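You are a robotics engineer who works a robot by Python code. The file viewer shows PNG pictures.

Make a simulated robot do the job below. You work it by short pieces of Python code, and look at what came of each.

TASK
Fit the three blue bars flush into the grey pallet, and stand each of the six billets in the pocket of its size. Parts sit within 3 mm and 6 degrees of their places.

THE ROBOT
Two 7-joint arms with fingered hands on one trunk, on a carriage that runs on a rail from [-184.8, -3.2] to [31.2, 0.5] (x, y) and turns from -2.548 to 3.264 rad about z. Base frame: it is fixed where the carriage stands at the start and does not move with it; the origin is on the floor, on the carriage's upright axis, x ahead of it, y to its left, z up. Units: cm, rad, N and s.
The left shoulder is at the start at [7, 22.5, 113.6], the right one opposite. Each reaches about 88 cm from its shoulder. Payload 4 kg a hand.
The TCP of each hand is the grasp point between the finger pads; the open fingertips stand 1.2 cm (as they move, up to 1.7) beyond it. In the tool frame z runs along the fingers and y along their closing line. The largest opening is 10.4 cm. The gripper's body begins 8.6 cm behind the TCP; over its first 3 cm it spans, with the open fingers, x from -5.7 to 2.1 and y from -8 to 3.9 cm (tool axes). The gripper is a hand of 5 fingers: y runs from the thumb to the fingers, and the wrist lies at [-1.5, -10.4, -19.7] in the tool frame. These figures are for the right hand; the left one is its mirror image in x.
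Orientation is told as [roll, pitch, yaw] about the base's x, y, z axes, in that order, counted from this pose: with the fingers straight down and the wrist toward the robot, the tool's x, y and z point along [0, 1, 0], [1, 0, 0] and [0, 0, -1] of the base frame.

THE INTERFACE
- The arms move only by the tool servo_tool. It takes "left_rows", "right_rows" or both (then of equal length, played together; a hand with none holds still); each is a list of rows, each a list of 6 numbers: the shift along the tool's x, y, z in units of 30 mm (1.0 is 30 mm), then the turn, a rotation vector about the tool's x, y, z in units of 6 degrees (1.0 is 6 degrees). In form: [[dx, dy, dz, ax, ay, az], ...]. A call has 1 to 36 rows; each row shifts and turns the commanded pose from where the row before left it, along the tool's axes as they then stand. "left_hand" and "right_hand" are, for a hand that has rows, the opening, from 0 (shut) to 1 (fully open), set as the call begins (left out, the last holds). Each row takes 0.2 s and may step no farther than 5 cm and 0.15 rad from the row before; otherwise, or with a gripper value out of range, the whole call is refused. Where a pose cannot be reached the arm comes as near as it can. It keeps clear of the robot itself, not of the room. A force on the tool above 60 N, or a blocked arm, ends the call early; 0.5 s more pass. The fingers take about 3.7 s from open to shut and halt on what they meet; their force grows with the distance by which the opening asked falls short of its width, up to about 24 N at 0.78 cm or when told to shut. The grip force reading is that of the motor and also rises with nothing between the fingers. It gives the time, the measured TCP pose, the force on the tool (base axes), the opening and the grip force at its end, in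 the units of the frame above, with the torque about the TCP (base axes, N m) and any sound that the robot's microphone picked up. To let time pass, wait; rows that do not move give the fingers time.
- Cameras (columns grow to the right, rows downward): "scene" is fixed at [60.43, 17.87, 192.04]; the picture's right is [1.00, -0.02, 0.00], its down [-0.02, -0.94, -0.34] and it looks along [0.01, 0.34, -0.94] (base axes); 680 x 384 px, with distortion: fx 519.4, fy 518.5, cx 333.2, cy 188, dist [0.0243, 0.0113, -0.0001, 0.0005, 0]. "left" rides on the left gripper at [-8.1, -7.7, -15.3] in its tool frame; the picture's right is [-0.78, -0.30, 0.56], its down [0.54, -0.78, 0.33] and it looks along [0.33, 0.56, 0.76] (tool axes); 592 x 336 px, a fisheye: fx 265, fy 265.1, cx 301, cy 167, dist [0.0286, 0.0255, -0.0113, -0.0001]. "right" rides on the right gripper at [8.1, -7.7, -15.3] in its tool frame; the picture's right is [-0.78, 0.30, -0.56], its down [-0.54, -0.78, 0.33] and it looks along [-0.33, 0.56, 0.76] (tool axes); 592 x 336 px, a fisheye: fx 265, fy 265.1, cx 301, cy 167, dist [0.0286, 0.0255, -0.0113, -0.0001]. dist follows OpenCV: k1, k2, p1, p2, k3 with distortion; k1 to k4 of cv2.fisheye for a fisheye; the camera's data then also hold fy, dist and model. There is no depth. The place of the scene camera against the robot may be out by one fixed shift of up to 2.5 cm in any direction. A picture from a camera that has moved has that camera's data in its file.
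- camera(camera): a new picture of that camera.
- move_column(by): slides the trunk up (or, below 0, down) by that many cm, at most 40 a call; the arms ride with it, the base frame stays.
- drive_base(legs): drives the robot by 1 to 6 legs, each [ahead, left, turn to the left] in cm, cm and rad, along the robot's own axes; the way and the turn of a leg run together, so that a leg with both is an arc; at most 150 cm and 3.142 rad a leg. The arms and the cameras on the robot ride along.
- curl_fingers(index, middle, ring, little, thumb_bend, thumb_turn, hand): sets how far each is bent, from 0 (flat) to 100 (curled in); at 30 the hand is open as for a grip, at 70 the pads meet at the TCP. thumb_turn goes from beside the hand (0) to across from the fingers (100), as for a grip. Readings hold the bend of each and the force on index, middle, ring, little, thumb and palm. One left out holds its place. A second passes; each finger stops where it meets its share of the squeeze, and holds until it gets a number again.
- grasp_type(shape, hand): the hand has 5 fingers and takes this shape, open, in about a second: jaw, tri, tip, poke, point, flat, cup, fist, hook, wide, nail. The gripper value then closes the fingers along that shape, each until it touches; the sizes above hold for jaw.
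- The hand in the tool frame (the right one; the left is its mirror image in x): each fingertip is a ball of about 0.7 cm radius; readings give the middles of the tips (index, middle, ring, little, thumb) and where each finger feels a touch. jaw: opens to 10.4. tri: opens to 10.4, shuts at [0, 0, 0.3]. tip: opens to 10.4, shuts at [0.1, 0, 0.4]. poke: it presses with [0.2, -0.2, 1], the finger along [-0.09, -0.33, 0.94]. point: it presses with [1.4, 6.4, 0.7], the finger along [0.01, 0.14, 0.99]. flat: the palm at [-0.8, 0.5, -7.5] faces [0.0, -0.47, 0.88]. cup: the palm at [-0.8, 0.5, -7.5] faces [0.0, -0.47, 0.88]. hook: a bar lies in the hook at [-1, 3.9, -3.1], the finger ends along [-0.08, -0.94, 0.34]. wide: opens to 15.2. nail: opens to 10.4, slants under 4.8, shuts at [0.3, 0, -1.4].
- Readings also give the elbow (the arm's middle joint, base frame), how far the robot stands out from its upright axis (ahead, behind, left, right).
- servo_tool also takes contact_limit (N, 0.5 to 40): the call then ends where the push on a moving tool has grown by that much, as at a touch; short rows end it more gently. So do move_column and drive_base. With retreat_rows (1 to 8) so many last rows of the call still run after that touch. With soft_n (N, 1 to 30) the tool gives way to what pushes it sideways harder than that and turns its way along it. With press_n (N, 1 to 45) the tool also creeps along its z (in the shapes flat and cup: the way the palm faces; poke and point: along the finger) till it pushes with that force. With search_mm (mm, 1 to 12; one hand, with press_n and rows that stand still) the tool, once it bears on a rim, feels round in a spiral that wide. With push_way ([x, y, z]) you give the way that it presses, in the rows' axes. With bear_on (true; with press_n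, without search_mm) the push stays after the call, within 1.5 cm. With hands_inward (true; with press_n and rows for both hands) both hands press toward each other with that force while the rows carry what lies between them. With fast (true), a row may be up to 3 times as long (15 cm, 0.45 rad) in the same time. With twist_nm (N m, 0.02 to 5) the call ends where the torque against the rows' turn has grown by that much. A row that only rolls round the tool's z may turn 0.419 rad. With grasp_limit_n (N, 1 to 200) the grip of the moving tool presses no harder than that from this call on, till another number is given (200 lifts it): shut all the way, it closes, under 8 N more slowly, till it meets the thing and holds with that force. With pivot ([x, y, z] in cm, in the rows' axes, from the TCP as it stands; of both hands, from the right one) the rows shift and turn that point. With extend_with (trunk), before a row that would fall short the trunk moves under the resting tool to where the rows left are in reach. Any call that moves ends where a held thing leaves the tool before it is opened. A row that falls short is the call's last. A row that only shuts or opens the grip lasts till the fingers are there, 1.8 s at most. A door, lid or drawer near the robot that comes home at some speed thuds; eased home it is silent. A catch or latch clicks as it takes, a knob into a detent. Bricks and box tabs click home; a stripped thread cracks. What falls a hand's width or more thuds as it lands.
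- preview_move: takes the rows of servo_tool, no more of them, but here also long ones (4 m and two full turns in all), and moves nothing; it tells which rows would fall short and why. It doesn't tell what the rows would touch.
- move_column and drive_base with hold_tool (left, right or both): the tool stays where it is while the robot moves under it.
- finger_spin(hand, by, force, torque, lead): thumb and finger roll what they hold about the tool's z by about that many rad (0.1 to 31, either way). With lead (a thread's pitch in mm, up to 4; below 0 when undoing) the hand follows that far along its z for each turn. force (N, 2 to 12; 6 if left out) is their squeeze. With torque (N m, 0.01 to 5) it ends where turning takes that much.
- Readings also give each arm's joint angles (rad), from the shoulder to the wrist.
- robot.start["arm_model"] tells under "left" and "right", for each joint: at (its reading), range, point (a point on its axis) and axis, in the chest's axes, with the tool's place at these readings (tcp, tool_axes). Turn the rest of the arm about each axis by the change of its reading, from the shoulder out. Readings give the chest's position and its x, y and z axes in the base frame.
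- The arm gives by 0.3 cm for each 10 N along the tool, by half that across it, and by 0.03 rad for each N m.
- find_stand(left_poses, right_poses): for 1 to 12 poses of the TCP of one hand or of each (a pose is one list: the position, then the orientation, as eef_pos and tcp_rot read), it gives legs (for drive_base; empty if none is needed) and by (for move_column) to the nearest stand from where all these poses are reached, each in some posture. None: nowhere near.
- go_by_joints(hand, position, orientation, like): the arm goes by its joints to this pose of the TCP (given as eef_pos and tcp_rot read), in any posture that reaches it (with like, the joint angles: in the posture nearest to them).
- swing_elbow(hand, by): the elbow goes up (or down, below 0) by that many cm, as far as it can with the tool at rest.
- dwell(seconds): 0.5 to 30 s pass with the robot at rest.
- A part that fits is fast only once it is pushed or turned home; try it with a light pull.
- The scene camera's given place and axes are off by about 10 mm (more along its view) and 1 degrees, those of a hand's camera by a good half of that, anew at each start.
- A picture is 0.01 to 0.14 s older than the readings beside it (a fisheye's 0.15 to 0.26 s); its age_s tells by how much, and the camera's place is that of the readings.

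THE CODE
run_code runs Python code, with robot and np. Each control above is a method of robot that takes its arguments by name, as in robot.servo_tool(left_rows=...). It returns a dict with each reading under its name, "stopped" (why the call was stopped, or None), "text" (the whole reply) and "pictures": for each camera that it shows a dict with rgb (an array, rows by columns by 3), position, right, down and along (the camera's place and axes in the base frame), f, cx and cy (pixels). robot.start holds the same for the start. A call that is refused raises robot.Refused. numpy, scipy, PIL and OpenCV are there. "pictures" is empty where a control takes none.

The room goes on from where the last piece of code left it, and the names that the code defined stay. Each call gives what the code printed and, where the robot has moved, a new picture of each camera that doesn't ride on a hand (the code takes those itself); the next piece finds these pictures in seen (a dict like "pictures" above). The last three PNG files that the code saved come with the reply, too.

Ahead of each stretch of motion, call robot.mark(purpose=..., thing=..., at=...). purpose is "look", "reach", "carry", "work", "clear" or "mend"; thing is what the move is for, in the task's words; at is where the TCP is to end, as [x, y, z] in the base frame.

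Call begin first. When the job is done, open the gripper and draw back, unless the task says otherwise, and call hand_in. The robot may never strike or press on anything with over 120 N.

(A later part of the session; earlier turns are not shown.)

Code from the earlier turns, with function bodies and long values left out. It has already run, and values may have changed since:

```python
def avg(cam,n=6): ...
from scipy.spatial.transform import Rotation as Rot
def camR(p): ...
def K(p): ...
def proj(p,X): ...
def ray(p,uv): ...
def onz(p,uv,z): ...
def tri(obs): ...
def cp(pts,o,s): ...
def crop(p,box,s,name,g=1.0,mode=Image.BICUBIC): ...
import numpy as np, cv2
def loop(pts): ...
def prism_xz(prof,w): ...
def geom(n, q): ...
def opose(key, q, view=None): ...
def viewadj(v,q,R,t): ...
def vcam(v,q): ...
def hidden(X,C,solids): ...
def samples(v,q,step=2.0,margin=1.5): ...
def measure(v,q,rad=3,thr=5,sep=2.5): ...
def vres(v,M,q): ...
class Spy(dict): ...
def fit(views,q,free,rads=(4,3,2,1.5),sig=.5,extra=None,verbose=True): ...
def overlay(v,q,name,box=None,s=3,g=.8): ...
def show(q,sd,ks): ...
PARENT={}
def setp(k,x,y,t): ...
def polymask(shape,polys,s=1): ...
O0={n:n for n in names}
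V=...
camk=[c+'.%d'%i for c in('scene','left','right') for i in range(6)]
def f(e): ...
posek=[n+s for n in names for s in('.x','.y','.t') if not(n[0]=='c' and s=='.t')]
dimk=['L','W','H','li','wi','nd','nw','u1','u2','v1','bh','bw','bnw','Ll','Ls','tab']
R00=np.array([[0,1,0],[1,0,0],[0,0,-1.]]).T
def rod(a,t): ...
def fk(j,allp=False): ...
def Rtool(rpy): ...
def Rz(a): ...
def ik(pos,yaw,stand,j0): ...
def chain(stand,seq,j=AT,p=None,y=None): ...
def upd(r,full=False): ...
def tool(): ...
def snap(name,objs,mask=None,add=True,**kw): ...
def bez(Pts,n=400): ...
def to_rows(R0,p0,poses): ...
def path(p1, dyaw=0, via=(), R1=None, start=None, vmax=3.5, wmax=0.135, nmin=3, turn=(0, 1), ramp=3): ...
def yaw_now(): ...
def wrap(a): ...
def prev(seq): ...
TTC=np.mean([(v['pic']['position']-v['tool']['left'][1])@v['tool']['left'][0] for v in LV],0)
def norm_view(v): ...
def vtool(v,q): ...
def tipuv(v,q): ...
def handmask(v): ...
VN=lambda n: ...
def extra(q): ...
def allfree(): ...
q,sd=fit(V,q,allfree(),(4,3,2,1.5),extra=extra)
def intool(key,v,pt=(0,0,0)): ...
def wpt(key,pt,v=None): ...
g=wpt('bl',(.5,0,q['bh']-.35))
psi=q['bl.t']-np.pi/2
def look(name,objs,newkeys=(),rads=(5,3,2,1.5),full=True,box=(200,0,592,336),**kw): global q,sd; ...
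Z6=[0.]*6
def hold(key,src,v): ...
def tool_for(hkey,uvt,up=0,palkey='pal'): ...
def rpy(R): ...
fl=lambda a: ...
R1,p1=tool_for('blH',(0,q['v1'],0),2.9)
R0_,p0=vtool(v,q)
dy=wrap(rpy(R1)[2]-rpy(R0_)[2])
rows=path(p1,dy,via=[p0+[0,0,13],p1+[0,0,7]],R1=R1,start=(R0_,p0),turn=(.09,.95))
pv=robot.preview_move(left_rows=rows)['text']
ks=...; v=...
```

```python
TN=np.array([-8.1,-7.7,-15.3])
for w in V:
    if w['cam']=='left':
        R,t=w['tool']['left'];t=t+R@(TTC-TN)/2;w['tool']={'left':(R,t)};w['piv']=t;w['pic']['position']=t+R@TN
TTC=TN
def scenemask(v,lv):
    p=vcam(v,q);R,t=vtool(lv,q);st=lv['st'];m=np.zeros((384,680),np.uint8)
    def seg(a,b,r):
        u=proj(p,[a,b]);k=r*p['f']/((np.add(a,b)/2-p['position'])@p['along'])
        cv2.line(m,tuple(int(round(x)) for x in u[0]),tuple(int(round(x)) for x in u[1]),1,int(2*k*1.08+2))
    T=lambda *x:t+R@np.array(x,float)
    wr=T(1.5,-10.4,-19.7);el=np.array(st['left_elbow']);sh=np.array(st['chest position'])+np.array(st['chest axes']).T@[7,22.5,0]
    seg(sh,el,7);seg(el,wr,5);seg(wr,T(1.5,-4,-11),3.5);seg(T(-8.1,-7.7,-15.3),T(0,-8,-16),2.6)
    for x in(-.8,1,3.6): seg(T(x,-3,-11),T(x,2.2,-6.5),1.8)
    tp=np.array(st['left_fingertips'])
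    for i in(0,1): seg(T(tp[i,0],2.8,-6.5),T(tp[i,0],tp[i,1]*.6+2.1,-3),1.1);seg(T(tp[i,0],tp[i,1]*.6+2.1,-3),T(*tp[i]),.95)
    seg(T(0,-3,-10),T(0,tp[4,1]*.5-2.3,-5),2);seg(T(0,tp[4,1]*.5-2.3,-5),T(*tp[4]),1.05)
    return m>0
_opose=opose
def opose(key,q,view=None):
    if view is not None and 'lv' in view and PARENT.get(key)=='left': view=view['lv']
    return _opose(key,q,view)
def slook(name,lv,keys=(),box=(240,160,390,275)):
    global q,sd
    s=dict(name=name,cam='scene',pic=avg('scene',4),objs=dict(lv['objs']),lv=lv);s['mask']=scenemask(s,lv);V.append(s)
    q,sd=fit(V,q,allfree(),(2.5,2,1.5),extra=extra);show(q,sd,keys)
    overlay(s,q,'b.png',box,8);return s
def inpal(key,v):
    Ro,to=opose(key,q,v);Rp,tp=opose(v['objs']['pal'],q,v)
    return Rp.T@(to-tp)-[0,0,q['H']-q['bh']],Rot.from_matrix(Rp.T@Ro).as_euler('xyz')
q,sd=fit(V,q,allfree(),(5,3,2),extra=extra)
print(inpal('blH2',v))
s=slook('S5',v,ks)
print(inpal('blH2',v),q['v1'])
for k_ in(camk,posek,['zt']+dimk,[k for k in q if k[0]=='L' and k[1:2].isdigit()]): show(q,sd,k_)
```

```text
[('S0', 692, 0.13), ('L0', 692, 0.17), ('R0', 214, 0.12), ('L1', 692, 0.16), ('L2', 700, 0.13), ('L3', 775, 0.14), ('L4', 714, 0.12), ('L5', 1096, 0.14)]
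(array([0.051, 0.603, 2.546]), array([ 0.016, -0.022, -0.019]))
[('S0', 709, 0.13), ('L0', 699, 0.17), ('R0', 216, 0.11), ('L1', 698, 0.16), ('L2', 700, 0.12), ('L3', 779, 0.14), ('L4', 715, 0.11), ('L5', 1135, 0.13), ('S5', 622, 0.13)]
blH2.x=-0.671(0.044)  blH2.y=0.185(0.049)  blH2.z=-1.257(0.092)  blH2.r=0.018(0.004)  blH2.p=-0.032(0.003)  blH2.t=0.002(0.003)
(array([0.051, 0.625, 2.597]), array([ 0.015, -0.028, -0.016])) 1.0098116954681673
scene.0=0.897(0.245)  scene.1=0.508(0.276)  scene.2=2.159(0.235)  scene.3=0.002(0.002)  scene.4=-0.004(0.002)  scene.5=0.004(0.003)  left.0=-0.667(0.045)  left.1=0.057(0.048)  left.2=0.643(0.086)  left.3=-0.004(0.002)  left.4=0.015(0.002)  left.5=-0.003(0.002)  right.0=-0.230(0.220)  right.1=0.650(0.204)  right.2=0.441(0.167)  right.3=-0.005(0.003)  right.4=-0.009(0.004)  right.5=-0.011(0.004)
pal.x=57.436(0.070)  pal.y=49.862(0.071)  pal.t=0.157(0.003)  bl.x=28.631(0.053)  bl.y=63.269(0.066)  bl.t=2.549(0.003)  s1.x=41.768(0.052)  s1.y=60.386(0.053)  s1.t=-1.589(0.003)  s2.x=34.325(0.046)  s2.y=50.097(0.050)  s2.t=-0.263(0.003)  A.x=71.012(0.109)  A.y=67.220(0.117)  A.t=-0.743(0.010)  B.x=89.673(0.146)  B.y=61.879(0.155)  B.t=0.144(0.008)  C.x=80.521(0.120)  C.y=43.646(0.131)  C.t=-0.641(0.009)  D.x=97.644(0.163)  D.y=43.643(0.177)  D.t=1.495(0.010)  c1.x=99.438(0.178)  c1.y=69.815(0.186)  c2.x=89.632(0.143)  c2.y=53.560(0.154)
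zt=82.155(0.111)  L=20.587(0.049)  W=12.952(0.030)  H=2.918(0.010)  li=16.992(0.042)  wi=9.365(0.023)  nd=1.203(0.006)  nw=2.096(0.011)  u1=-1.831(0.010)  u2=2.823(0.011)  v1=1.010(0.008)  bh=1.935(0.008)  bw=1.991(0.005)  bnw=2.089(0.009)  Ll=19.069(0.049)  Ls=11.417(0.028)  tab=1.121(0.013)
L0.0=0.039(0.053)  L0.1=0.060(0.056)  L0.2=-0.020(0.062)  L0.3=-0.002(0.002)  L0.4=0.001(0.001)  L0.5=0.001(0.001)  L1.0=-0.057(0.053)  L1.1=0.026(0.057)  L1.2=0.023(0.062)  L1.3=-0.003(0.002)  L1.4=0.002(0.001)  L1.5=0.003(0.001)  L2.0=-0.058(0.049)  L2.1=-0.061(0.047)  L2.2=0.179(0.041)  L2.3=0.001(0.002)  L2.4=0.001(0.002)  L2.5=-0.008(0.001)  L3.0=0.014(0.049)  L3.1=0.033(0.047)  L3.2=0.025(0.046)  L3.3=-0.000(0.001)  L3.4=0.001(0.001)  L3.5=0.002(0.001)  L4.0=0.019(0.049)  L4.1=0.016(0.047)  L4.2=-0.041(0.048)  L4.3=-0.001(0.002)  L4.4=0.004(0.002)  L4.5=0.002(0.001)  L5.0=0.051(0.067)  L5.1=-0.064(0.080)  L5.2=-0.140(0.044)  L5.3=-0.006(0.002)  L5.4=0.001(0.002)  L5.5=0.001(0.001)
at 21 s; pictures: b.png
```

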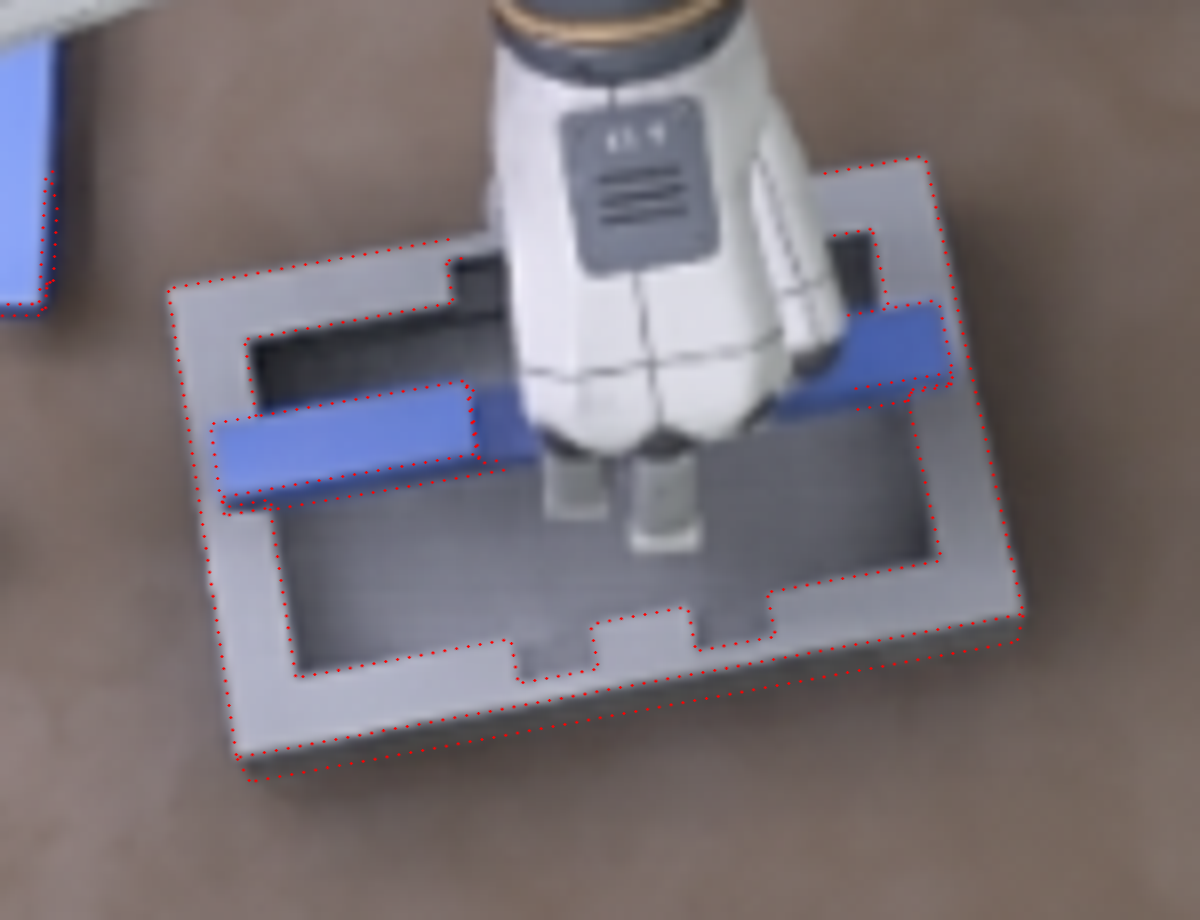

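```python
def goto_obj(hkey,uvt,up,v,lim=6,vmax=.6,**kw):
    R1,p1=tool_for(hkey,uvt,up,v['objs']['pal']);R0_,p0=vtool(v,q)
    print('delta',p1-p0,Rot.from_matrix(R1@R0_.T).as_rotvec())
    rows=path(p1,0,via=[np.r_[p1[:2],.6*p0[2]+.4*p1[2]]]*2,R1=R1,start=(R0_,p0),vmax=vmax,turn=(0,.6),ramp=1)
    return upd(robot.servo_tool(left_rows=rows,contact_limit=lim,**kw))
goto_obj('blH2',(0,q['v1'],0),1.35,v)
ks=hold('blH3','blH2',v)
v=look('L6',{**O0,'bl':'blH3'},ks,box=(130,0,592,336));print(inpal('blH3',v))
s=slook('S6',v,ks);print(inpal('blH3',v),q['v1'])
```

```text
delta [-0.078  0.408 -1.264] [-0.019  0.025  0.016]
t 21.9 stop: None pos [57.97, 50.86, 85.84] rot [-0.031, -0.011, -1.418] F [0.3, -0.3, -2.0] T [0.01, -0.02, -0.01] open 1.4 grip 13.6 
  ff [7.2, 6.5, 0.0, 0.1, 13.7, 0.0] tips [[-0.97, 1.29, 0.36], [0.86, 1.3, 0.43], [2.57, -0.47, -6.66], [3.71, -0.53, -7.07], [-0.12, -1.56, 0.29]] 
  elbow [29.4, 49.02, 108.3] j [0.113, 0.862, 0.134, 1.19, 1.463, -1.693, -1.751] chest [17.86, 0.28, 129.61] {'left_touch': [[-0.9, 0.88, 0.37], [0.9, 0.89, 0.35], None, None, [-0.07, -1.12, 0.31]], "left joints allow a turn about the tool's z of": [1.571, -5.76]}
cam in tool [ -8.041  -7.804 -15.245] [-0.676 -0.672 -2.509]
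[('L6', 1173, 0.13)]
L6.0=0.012(0.053)  L6.1=-0.058(0.060)  L6.2=0.099(0.040)  L6.3=-0.004(0.001)  L6.4=-0.001(0.001)  L6.5=0.004(0.001)  blH3.x=-0.663(0.042)  blH3.y=0.150(0.048)  blH3.z=-1.328(0.093)  blH3.r=0.018(0.004)  blH3.p=-0.028(0.006)  blH3.t=0.001(0.004)  zt=82.083(0.104)  L=20.591(0.046)  left.0=-0.653(0.043)  left.1=0.062(0.045)  left.2=0.678(0.080)  left.3=-0.003(0.002)  left.4=0.015(0.002)  left.5=-0.003(0.002)
(array([0.007, 1.003, 1.544]), array([0.002, 0.001, 0.002]))
[('S0', 709, 0.13), ('L0', 699, 0.17), ('R0', 216, 0.12), ('L1', 698, 0.17), ('L2', 700, 0.12), ('L3', 781, 0.13), ('L4', 717, 0.12), ('L5', 1134, 0.13), ('S5', 622, 0.13), ('L6', 1173, 0.12), ('S6', 624, 0.13)]
blH3.x=-0.661(0.041)  blH3.y=0.155(0.046)  blH3.z=-1.317(0.088)  blH3.r=0.018(0.004)  blH3.p=-0.030(0.004)  blH3.t=0.002(0.003)
(array([0.009, 1.007, 1.554]), array([ 0.002, -0.   ,  0.003])) 1.0106937695374243
at 22 s; pictures: scene, a.png, b.png
```

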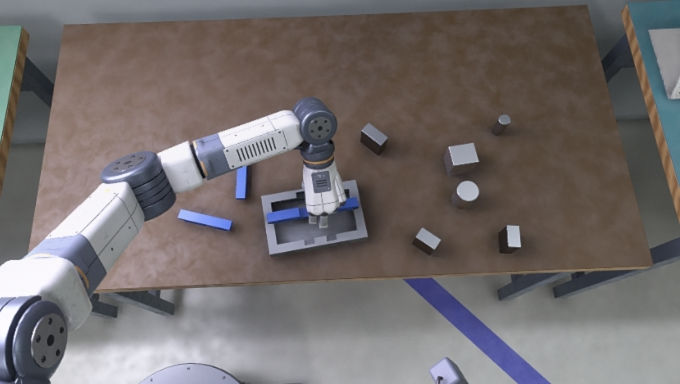

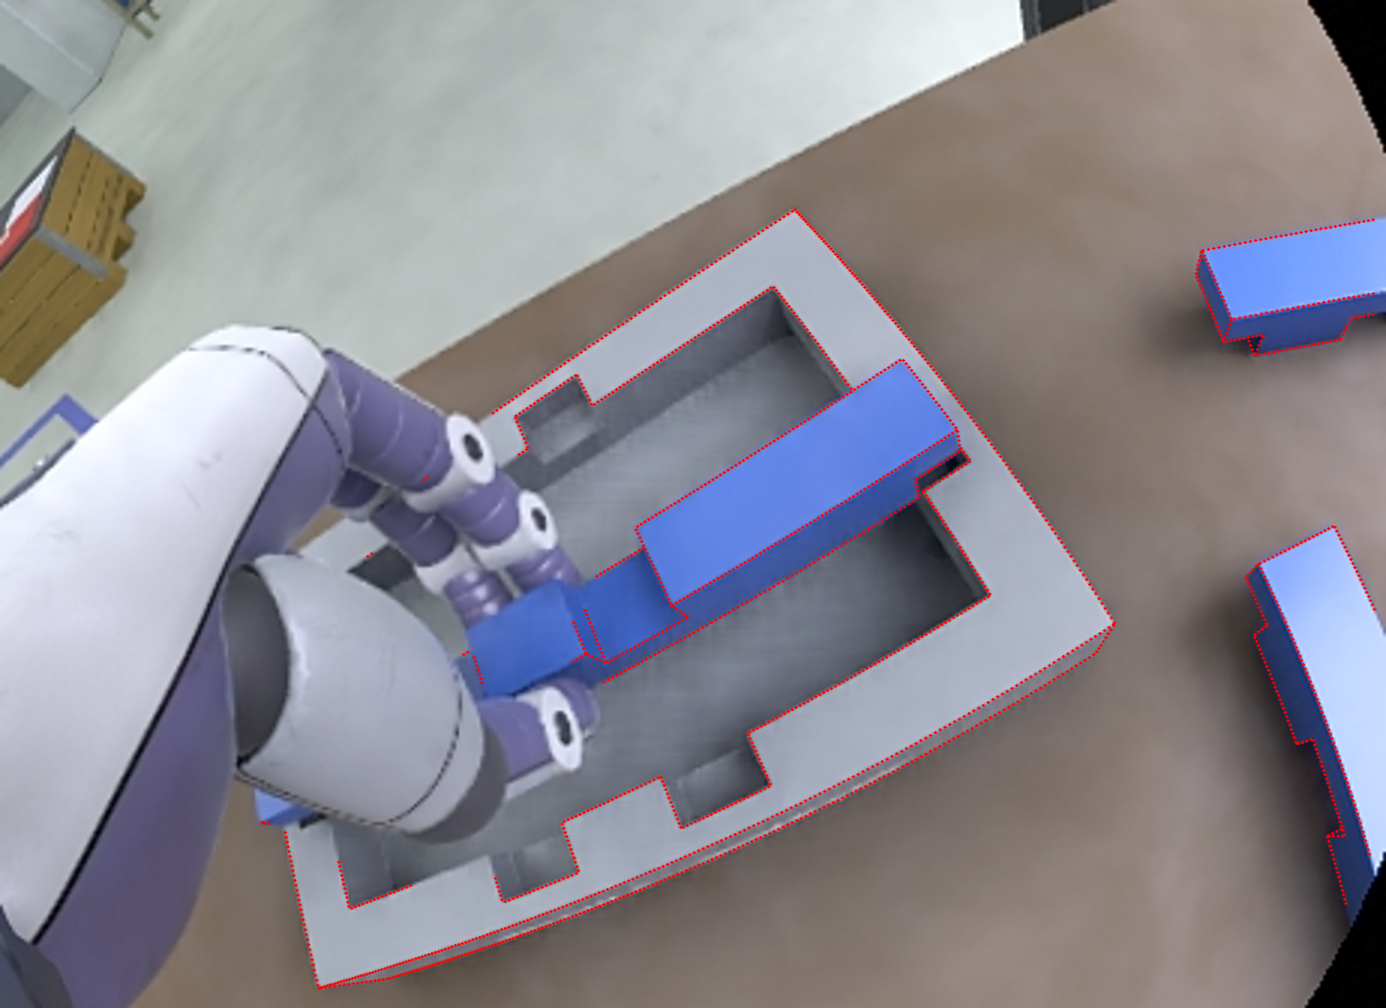

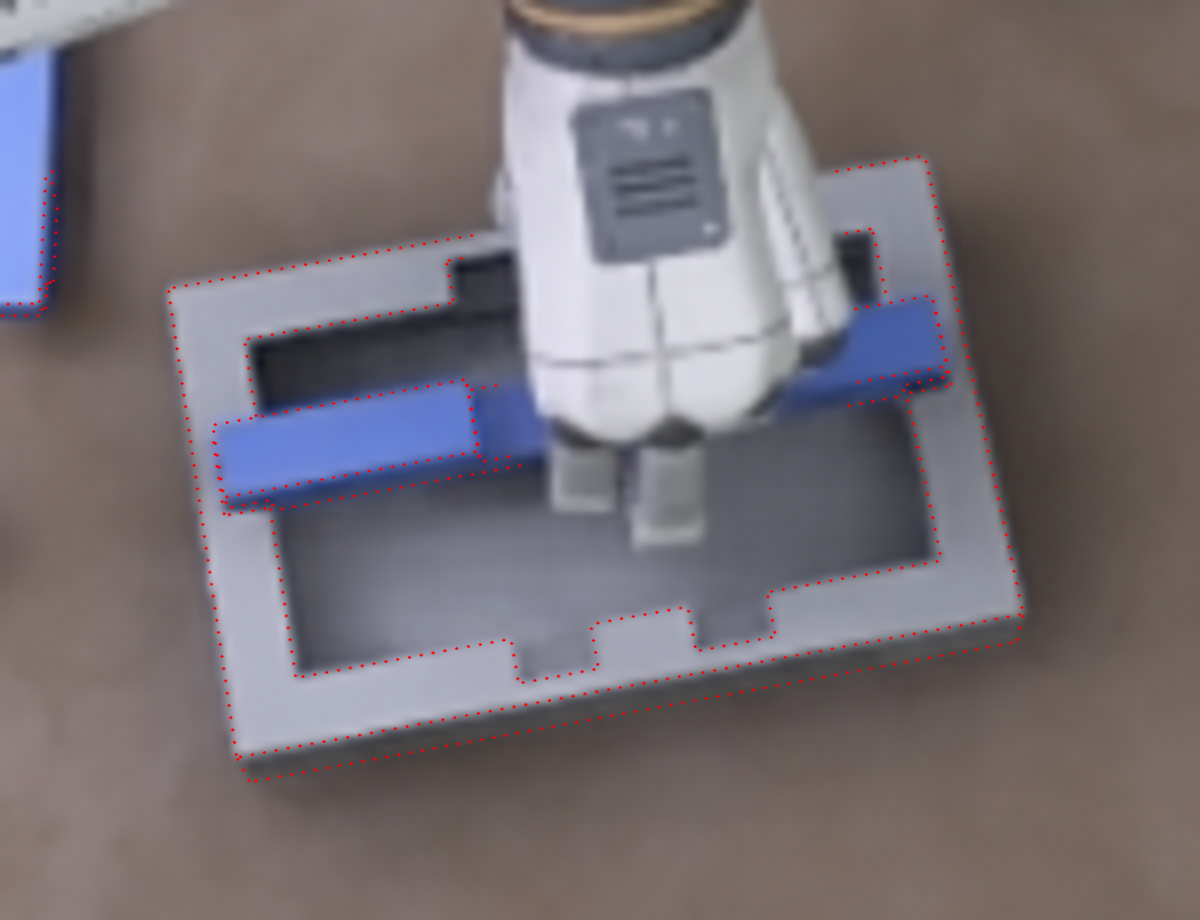

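```python
goto_obj('blH3',(0,q['v1'],0),-.15,v,lim=5,vmax=.3)
ks=hold('blH4','blH3',v)
v=look('L7',{**O0,'bl':'blH4'},ks,box=(130,0,592,336));print(inpal('blH4',v))
s=slook('S7',v,ks);print(inpal('blH4',v),q['v1'])
crop(v['pic'],(200,40,520,336),4,'c.png')
```

```text
delta [-0.009  0.003 -1.704] [-0.003  0.    -0.003]
t 23.4 stop: None pos [57.83, 50.88, 84.38] rot [-0.03, -0.012, -1.415] F [0.1, 0.2, 0.6] T [-0.03, -0.02, 0.0] open 1.4 grip 14.1 
  ff [7.2, 6.9, 0.0, 0.0, 14.1, 0.1] tips [[-0.97, 1.29, 0.36], [0.86, 1.3, 0.43], [2.57, -0.47, -6.66], [3.71, -0.53, -7.07], [-0.12, -1.56, 0.29]] 
  elbow [29.35, 48.74, 107.63] j [0.124, 0.846, 0.117, 1.15, 1.447, -1.674, -1.784] chest [17.87, 0.28, 129.61] {'left_touch': [[-0.89, 0.88, 0.44], [0.8, 0.97, 0.34], None, None, [-0.18, -1.05, 0.26]], "left joints allow a turn about the tool's z of": [1.571, -5.585]}
cam in tool [ -7.924  -7.86  -15.285] [-0.674 -0.673 -2.505]
[('L7', 1157, 0.12)]
L7.0=0.097(0.046)  L7.1=-0.050(0.050)  L7.2=0.078(0.037)  L7.3=-0.002(0.001)  L7.4=0.001(0.001)  L7.5=0.002(0.001)  blH4.x=-0.664(0.043)  blH4.y=0.134(0.049)  blH4.z=-1.355(0.097)  blH4.r=0.020(0.004)  blH4.p=-0.030(0.009)  blH4.t=-0.001(0.005)  zt=82.046(0.099)  L=20.588(0.044)  left.0=-0.660(0.042)  left.1=0.072(0.043)  left.2=0.706(0.077)  left.3=-0.003(0.002)  left.4=0.015(0.001)  left.5=-0.003(0.002)
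(array([0.008, 1.021, 0.095]), array([ 0.007,  0.   , -0.001]))
[('S0', 709, 0.13), ('L0', 699, 0.17), ('R0', 216, 0.12), ('L1', 699, 0.17), ('L2', 700, 0.13), ('L3', 779, 0.13), ('L4', 718, 0.12), ('L5', 1135, 0.13), ('S5', 622, 0.13), ('L6', 1173, 0.12), ('S6', 622, 0.12), ('L7', 1159, 0.11), ('S7', 626, 0.12)]
blH4.x=-0.658(0.040)  blH4.y=0.131(0.045)  blH4.z=-1.363(0.087)  blH4.r=0.021(0.004)  blH4.p=-0.032(0.004)  blH4.t=-0.000(0.003)
(array([0.013, 1.018, 0.088]), array([ 0.007, -0.001, -0.   ])) 1.0074774307164223
at 23 s; pictures: scene, a.png, b.png, c.png
```

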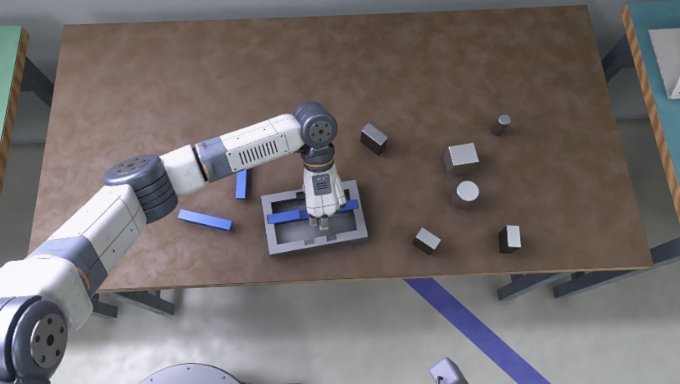

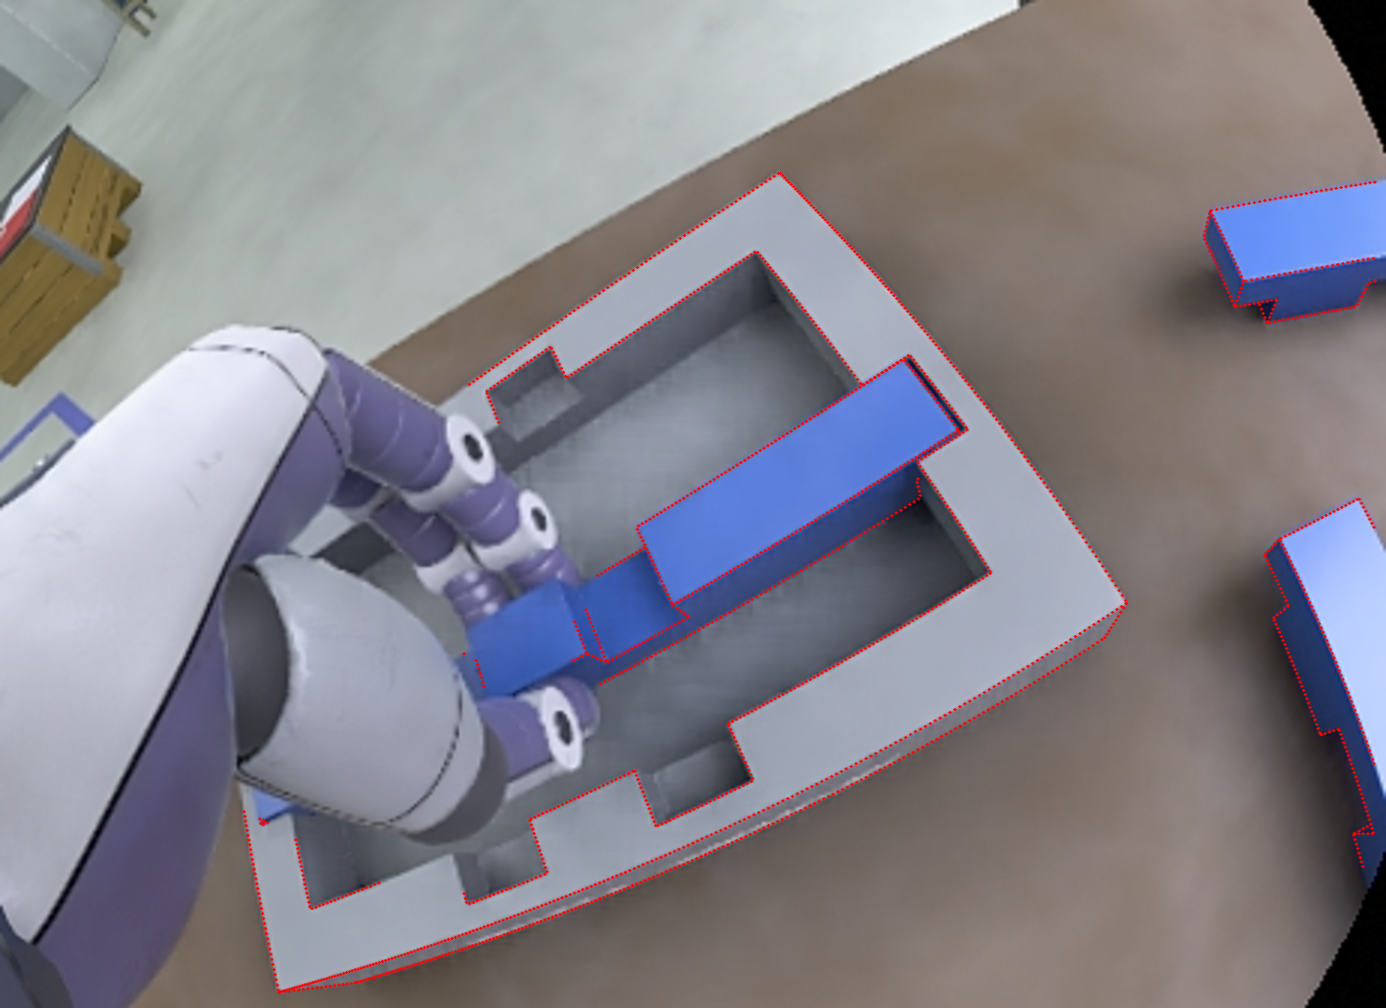

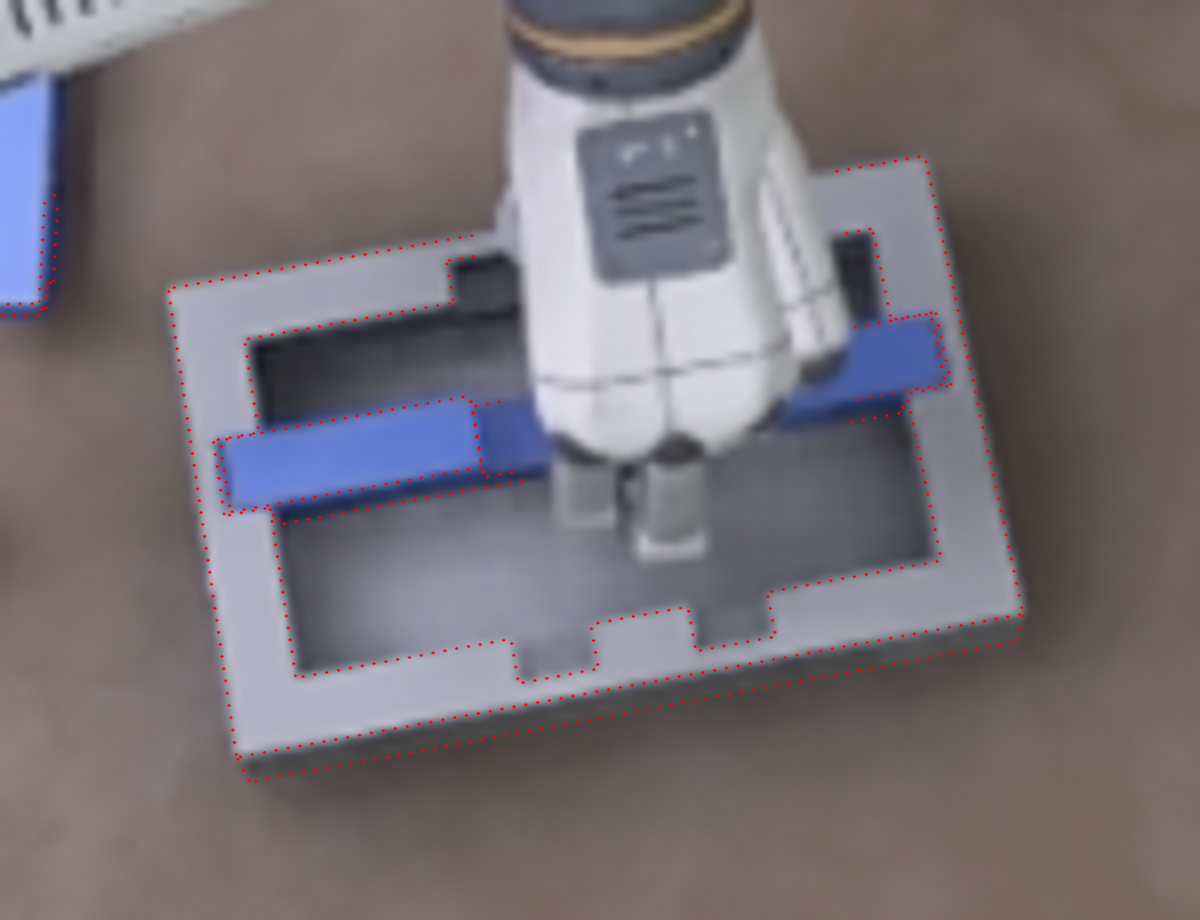

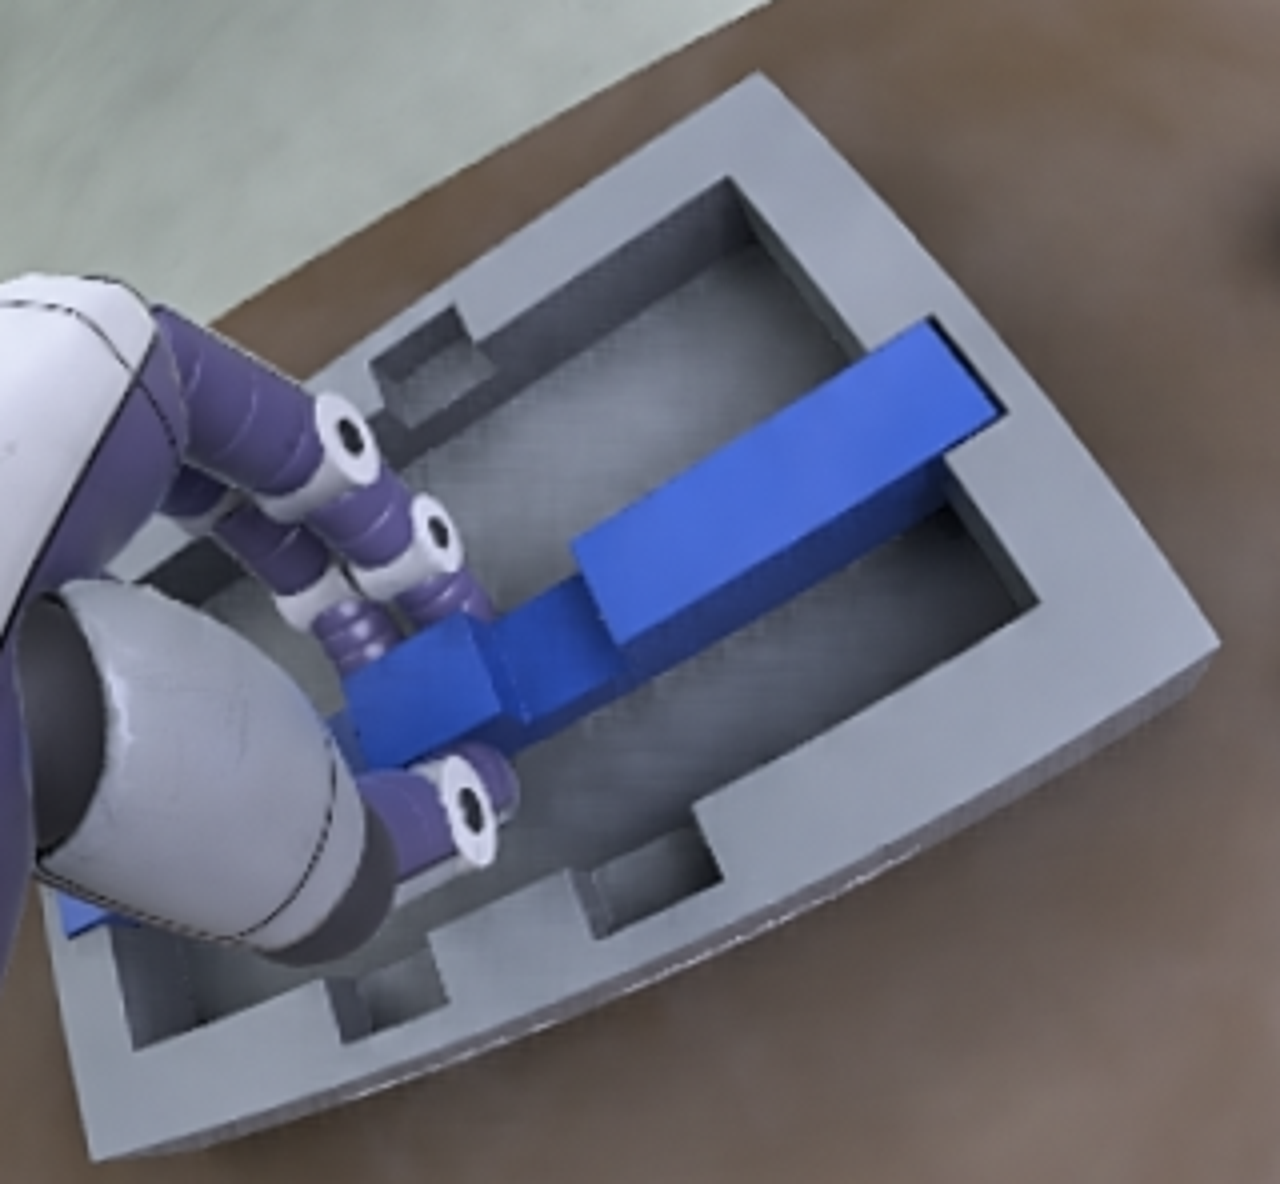

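```python
def shift(d,n=1):
    R,_=tool();return [[float(x) for x in R.T@np.array(d,float)/3/n]+[0.,0.,0.]]*n
robot.mark(purpose='work',thing='long blue bar',at=fl(tool()[1]-[0,0,.1]))
r=upd(robot.servo_tool(left_rows=shift([0,0,-.25],2),contact_limit=6))
g=wpt('s2',(-2.2,0,q['bh']-.4));psi=q['s2.t']-np.pi/2
robot.mark(purpose='clear',thing='long blue bar',at=fl(tool()[1]+[0,0,4]))
upd(robot.servo_tool(left_rows=[Z6],left_hand=.27))
def placed(key,uvt):
    PARENT[key]='pal';ks=[key+s for s in('.x','.y','.z','.r','.p','.t')]
    for k,a in zip(ks,[uvt[0],uvt[1],0,0,0,uvt[2]]): q[k]=float(a)
    return ks
ks=placed('blP',(0,q['v1'],0));O1={**O0,'bl':'blP'}
v=look('L8',O1,ks,rads=(3,2,1.5),box=(130,0,592,336))
```

```text
t 24.2 stop: None pos [57.78, 50.87, 84.34] rot [-0.031, -0.012, -1.416] F [-0.7, -1.0, 3.7] T [0.0, 0.04, -0.01] open 1.41 grip 14.2 
  ff [7.3, 7.0, 0.0, 0.0, 14.4, 0.0] tips [[-0.97, 1.29, 0.36], [0.86, 1.3, 0.43], [2.57, -0.47, -6.66], [3.71, -0.53, -7.07], [-0.12, -1.56, 0.29]] 
  elbow [29.35, 48.74, 107.63] j [0.126, 0.845, 0.117, 1.147, 1.445, -1.672, -1.787] chest [17.68, 0.35, 129.64] {'left_touch': [[-0.84, 0.86, 0.41], [0.79, 0.99, 0.39], None, None, [-0.17, -1.15, 0.28]], "left joints allow a turn about the tool's z of": [1.571, -5.585]}
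t 26.4 stop: None pos [57.94, 50.98, 84.33] rot [-0.031, -0.012, -1.416] F [-0.2, 0.4, 0.0] T [-0.01, 0.0, -0.02] open 2.77 grip 0.0 
  ff [0.1, 0.0, 0.0, 0.0, 0.1, 0.0] tips [[-0.86, 2.07, 0.42], [0.86, 2.11, 0.39], [2.52, -0.66, -5.53], [3.73, -0.75, -6.4], [-0.11, -2.31, 0.36]] 
  elbow [29.47, 48.51, 107.72] j [0.122, 0.846, 0.119, 1.154, 1.447, -1.674, -1.782] chest [17.73, 0.4, 129.63] {'left_mean force': [0.15, -0.15, -0.04], 'right_mean force': [-0.06, -0.08, 0.03], "left joints allow a turn about the tool's z of": [1.571, -5.585]}
cam in tool [ -7.934  -7.715 -15.475] [-0.676 -0.672 -2.506]
[('L8', 1138, 0.12)]
L8.0=-0.060(0.041)  L8.1=-0.073(0.044)  L8.2=-0.092(0.034)  L8.3=-0.001(0.001)  L8.4=0.001(0.001)  L8.5=0.002(0.001)  blP.x=-0.029(0.020)  blP.y=1.062(0.026)  blP.z=-0.008(0.043)  blP.r=0.007(0.006)  blP.p=0.002(0.007)  blP.t=-0.000(0.004)  zt=82.050(0.096)  L=20.585(0.043)  left.0=-0.656(0.041)  left.1=0.065(0.042)  left.2=0.715(0.075)  left.3=-0.004(0.002)  left.4=0.014(0.001)  left.5=-0.004(0.002)
at 26 s; pictures: scene, a.png
```

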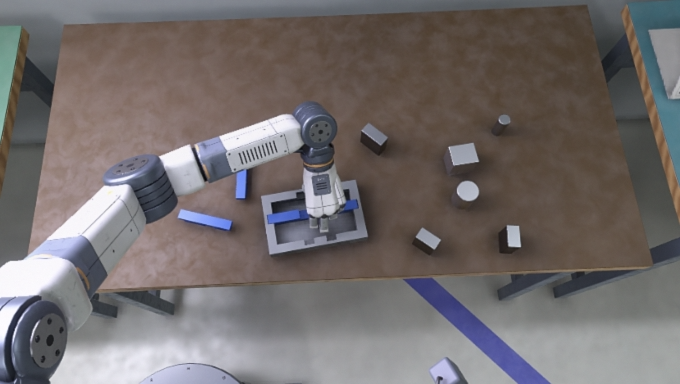

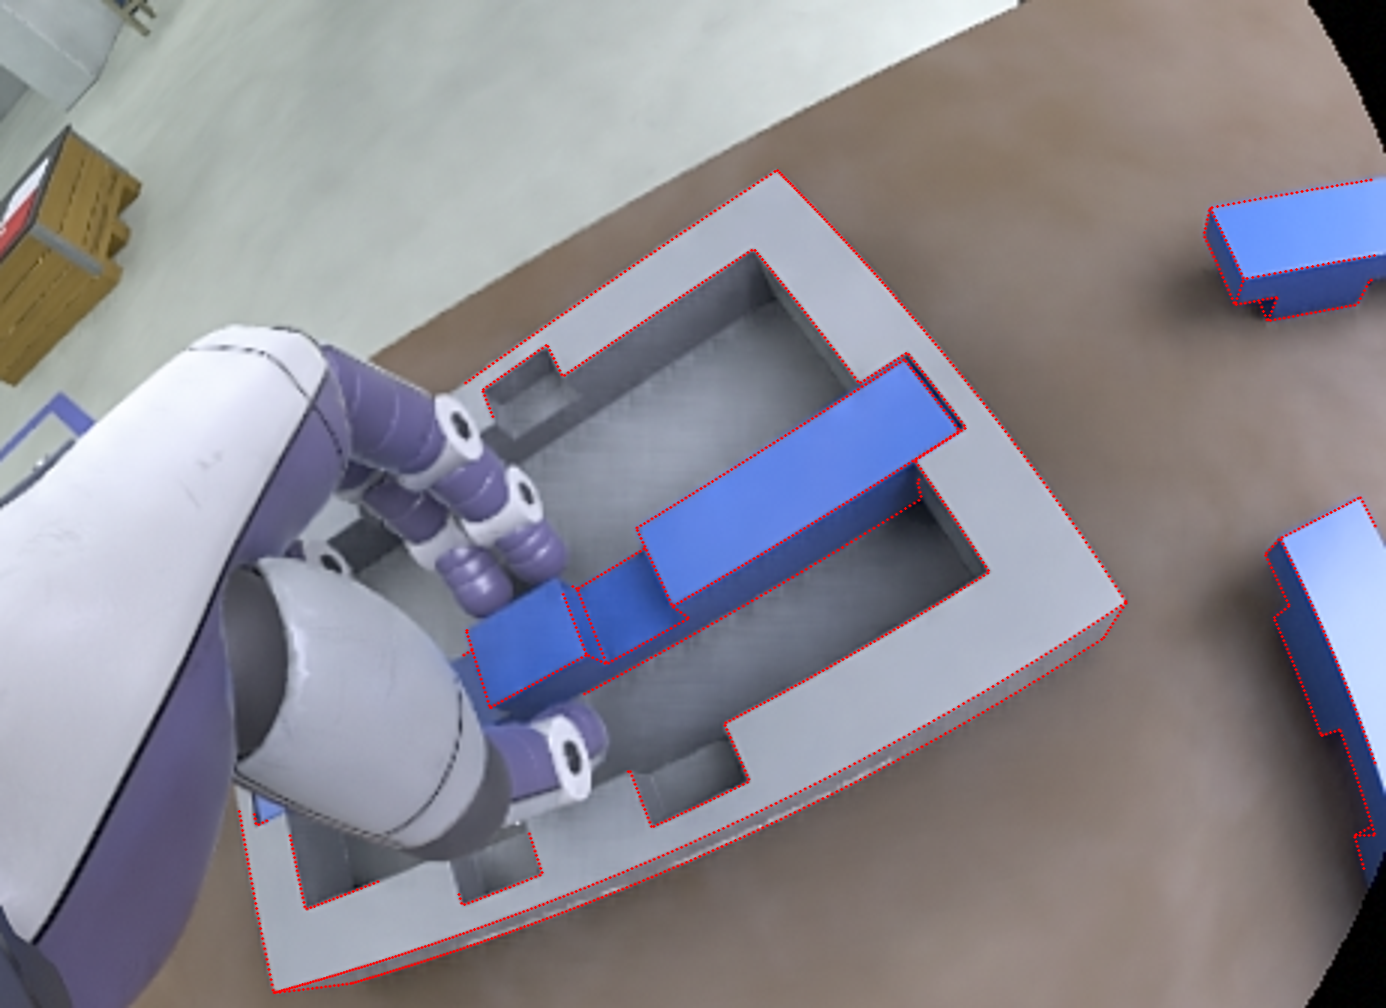

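```python
def arc(p1,R1,v,dy=None,h0=6,h1=3,turn=(.1,.95),opening=None,n0=2,**kw):
    R0_,p0=vtool(v,q) if v else tool()
    if dy is None: dy=wrap(rpy(R1)[2]-rpy(R0_)[2])
    else: dy=dy+wrap(rpy(R1)[2]-rpy(R0_)[2]-dy)
    rows=path(p1,dy,via=[p0+[0,0,h0]]*n0+[p1+[0,0,h1]],R1=R1,start=(R0_,p0),turn=turn,**kw)
    pv=robot.preview_move(left_rows=rows)['text'];print(len(rows),p1,round(dy,2),pv.split('\nleft fingertips')[0])
    assert pv.startswith('every')
    return upd(robot.servo_tool(left_rows=rows,**({} if opening is None else dict(left_hand=opening))))
g=wpt('s2',(-2.15,0,q['bh']-.45));psi=q['s2.t']-np.pi/2
robot.mark(purpose='reach',thing='first short blue bar',at=fl(g))
arc(g+[0,0,4],Rtool([0,0,psi]),v)
v=look('L9',O1,box=(130,0,592,336));print(intool('s2',v,(-2.15,0,q['bh'])))
```

```text
11 [32.254 50.701 87.549] -0.42 every row is in reach
t 29.2 stop: None pos [32.27, 50.77, 87.08] rot [0.006, 0.0, -1.827] F [0.2, -0.7, 0.2] T [0.04, 0.02, 0.03] open 2.77 grip 0.0 
  ff [0.1, 0.1, 0.1, 0.0, 0.0, 0.1] tips [[-0.86, 2.07, 0.42], [0.86, 2.11, 0.39], [2.48, -0.72, -5.57], [3.59, -0.84, -6.23], [-0.11, -2.31, 0.36]] 
  elbow [7.71, 47.84, 113.74] j [-0.883, 0.778, 0.74, 1.744, 1.569, -1.766, -2.196] chest [17.78, 0.34, 129.64] {"left joints allow a turn about the tool's z of": [1.396, -2.618]}
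cam in tool [ -8.092  -7.842 -15.339] [-0.67  -0.673 -2.504]
[('L9', 203, 0.12)]
L9.0=-0.052(0.047)  L9.1=-0.023(0.060)  L9.2=-0.032(0.041)  L9.3=-0.000(0.002)  L9.4=0.002(0.002)  L9.5=0.001(0.001)  zt=82.054(0.087)  L=20.578(0.040)  left.0=-0.657(0.040)  left.1=0.063(0.039)  left.2=0.726(0.068)  left.3=-0.003(0.002)  left.4=0.015(0.001)  left.5=-0.004(0.002)
(array([0.065, 0.082, 3.059]), array([[ 1.   ,  0.004,  0.004],
       [ 0.004, -1.   ,  0.   ],
       [ 0.004, -0.   , -1.   ]]))
at 29 s; pictures: scene, a.png
```

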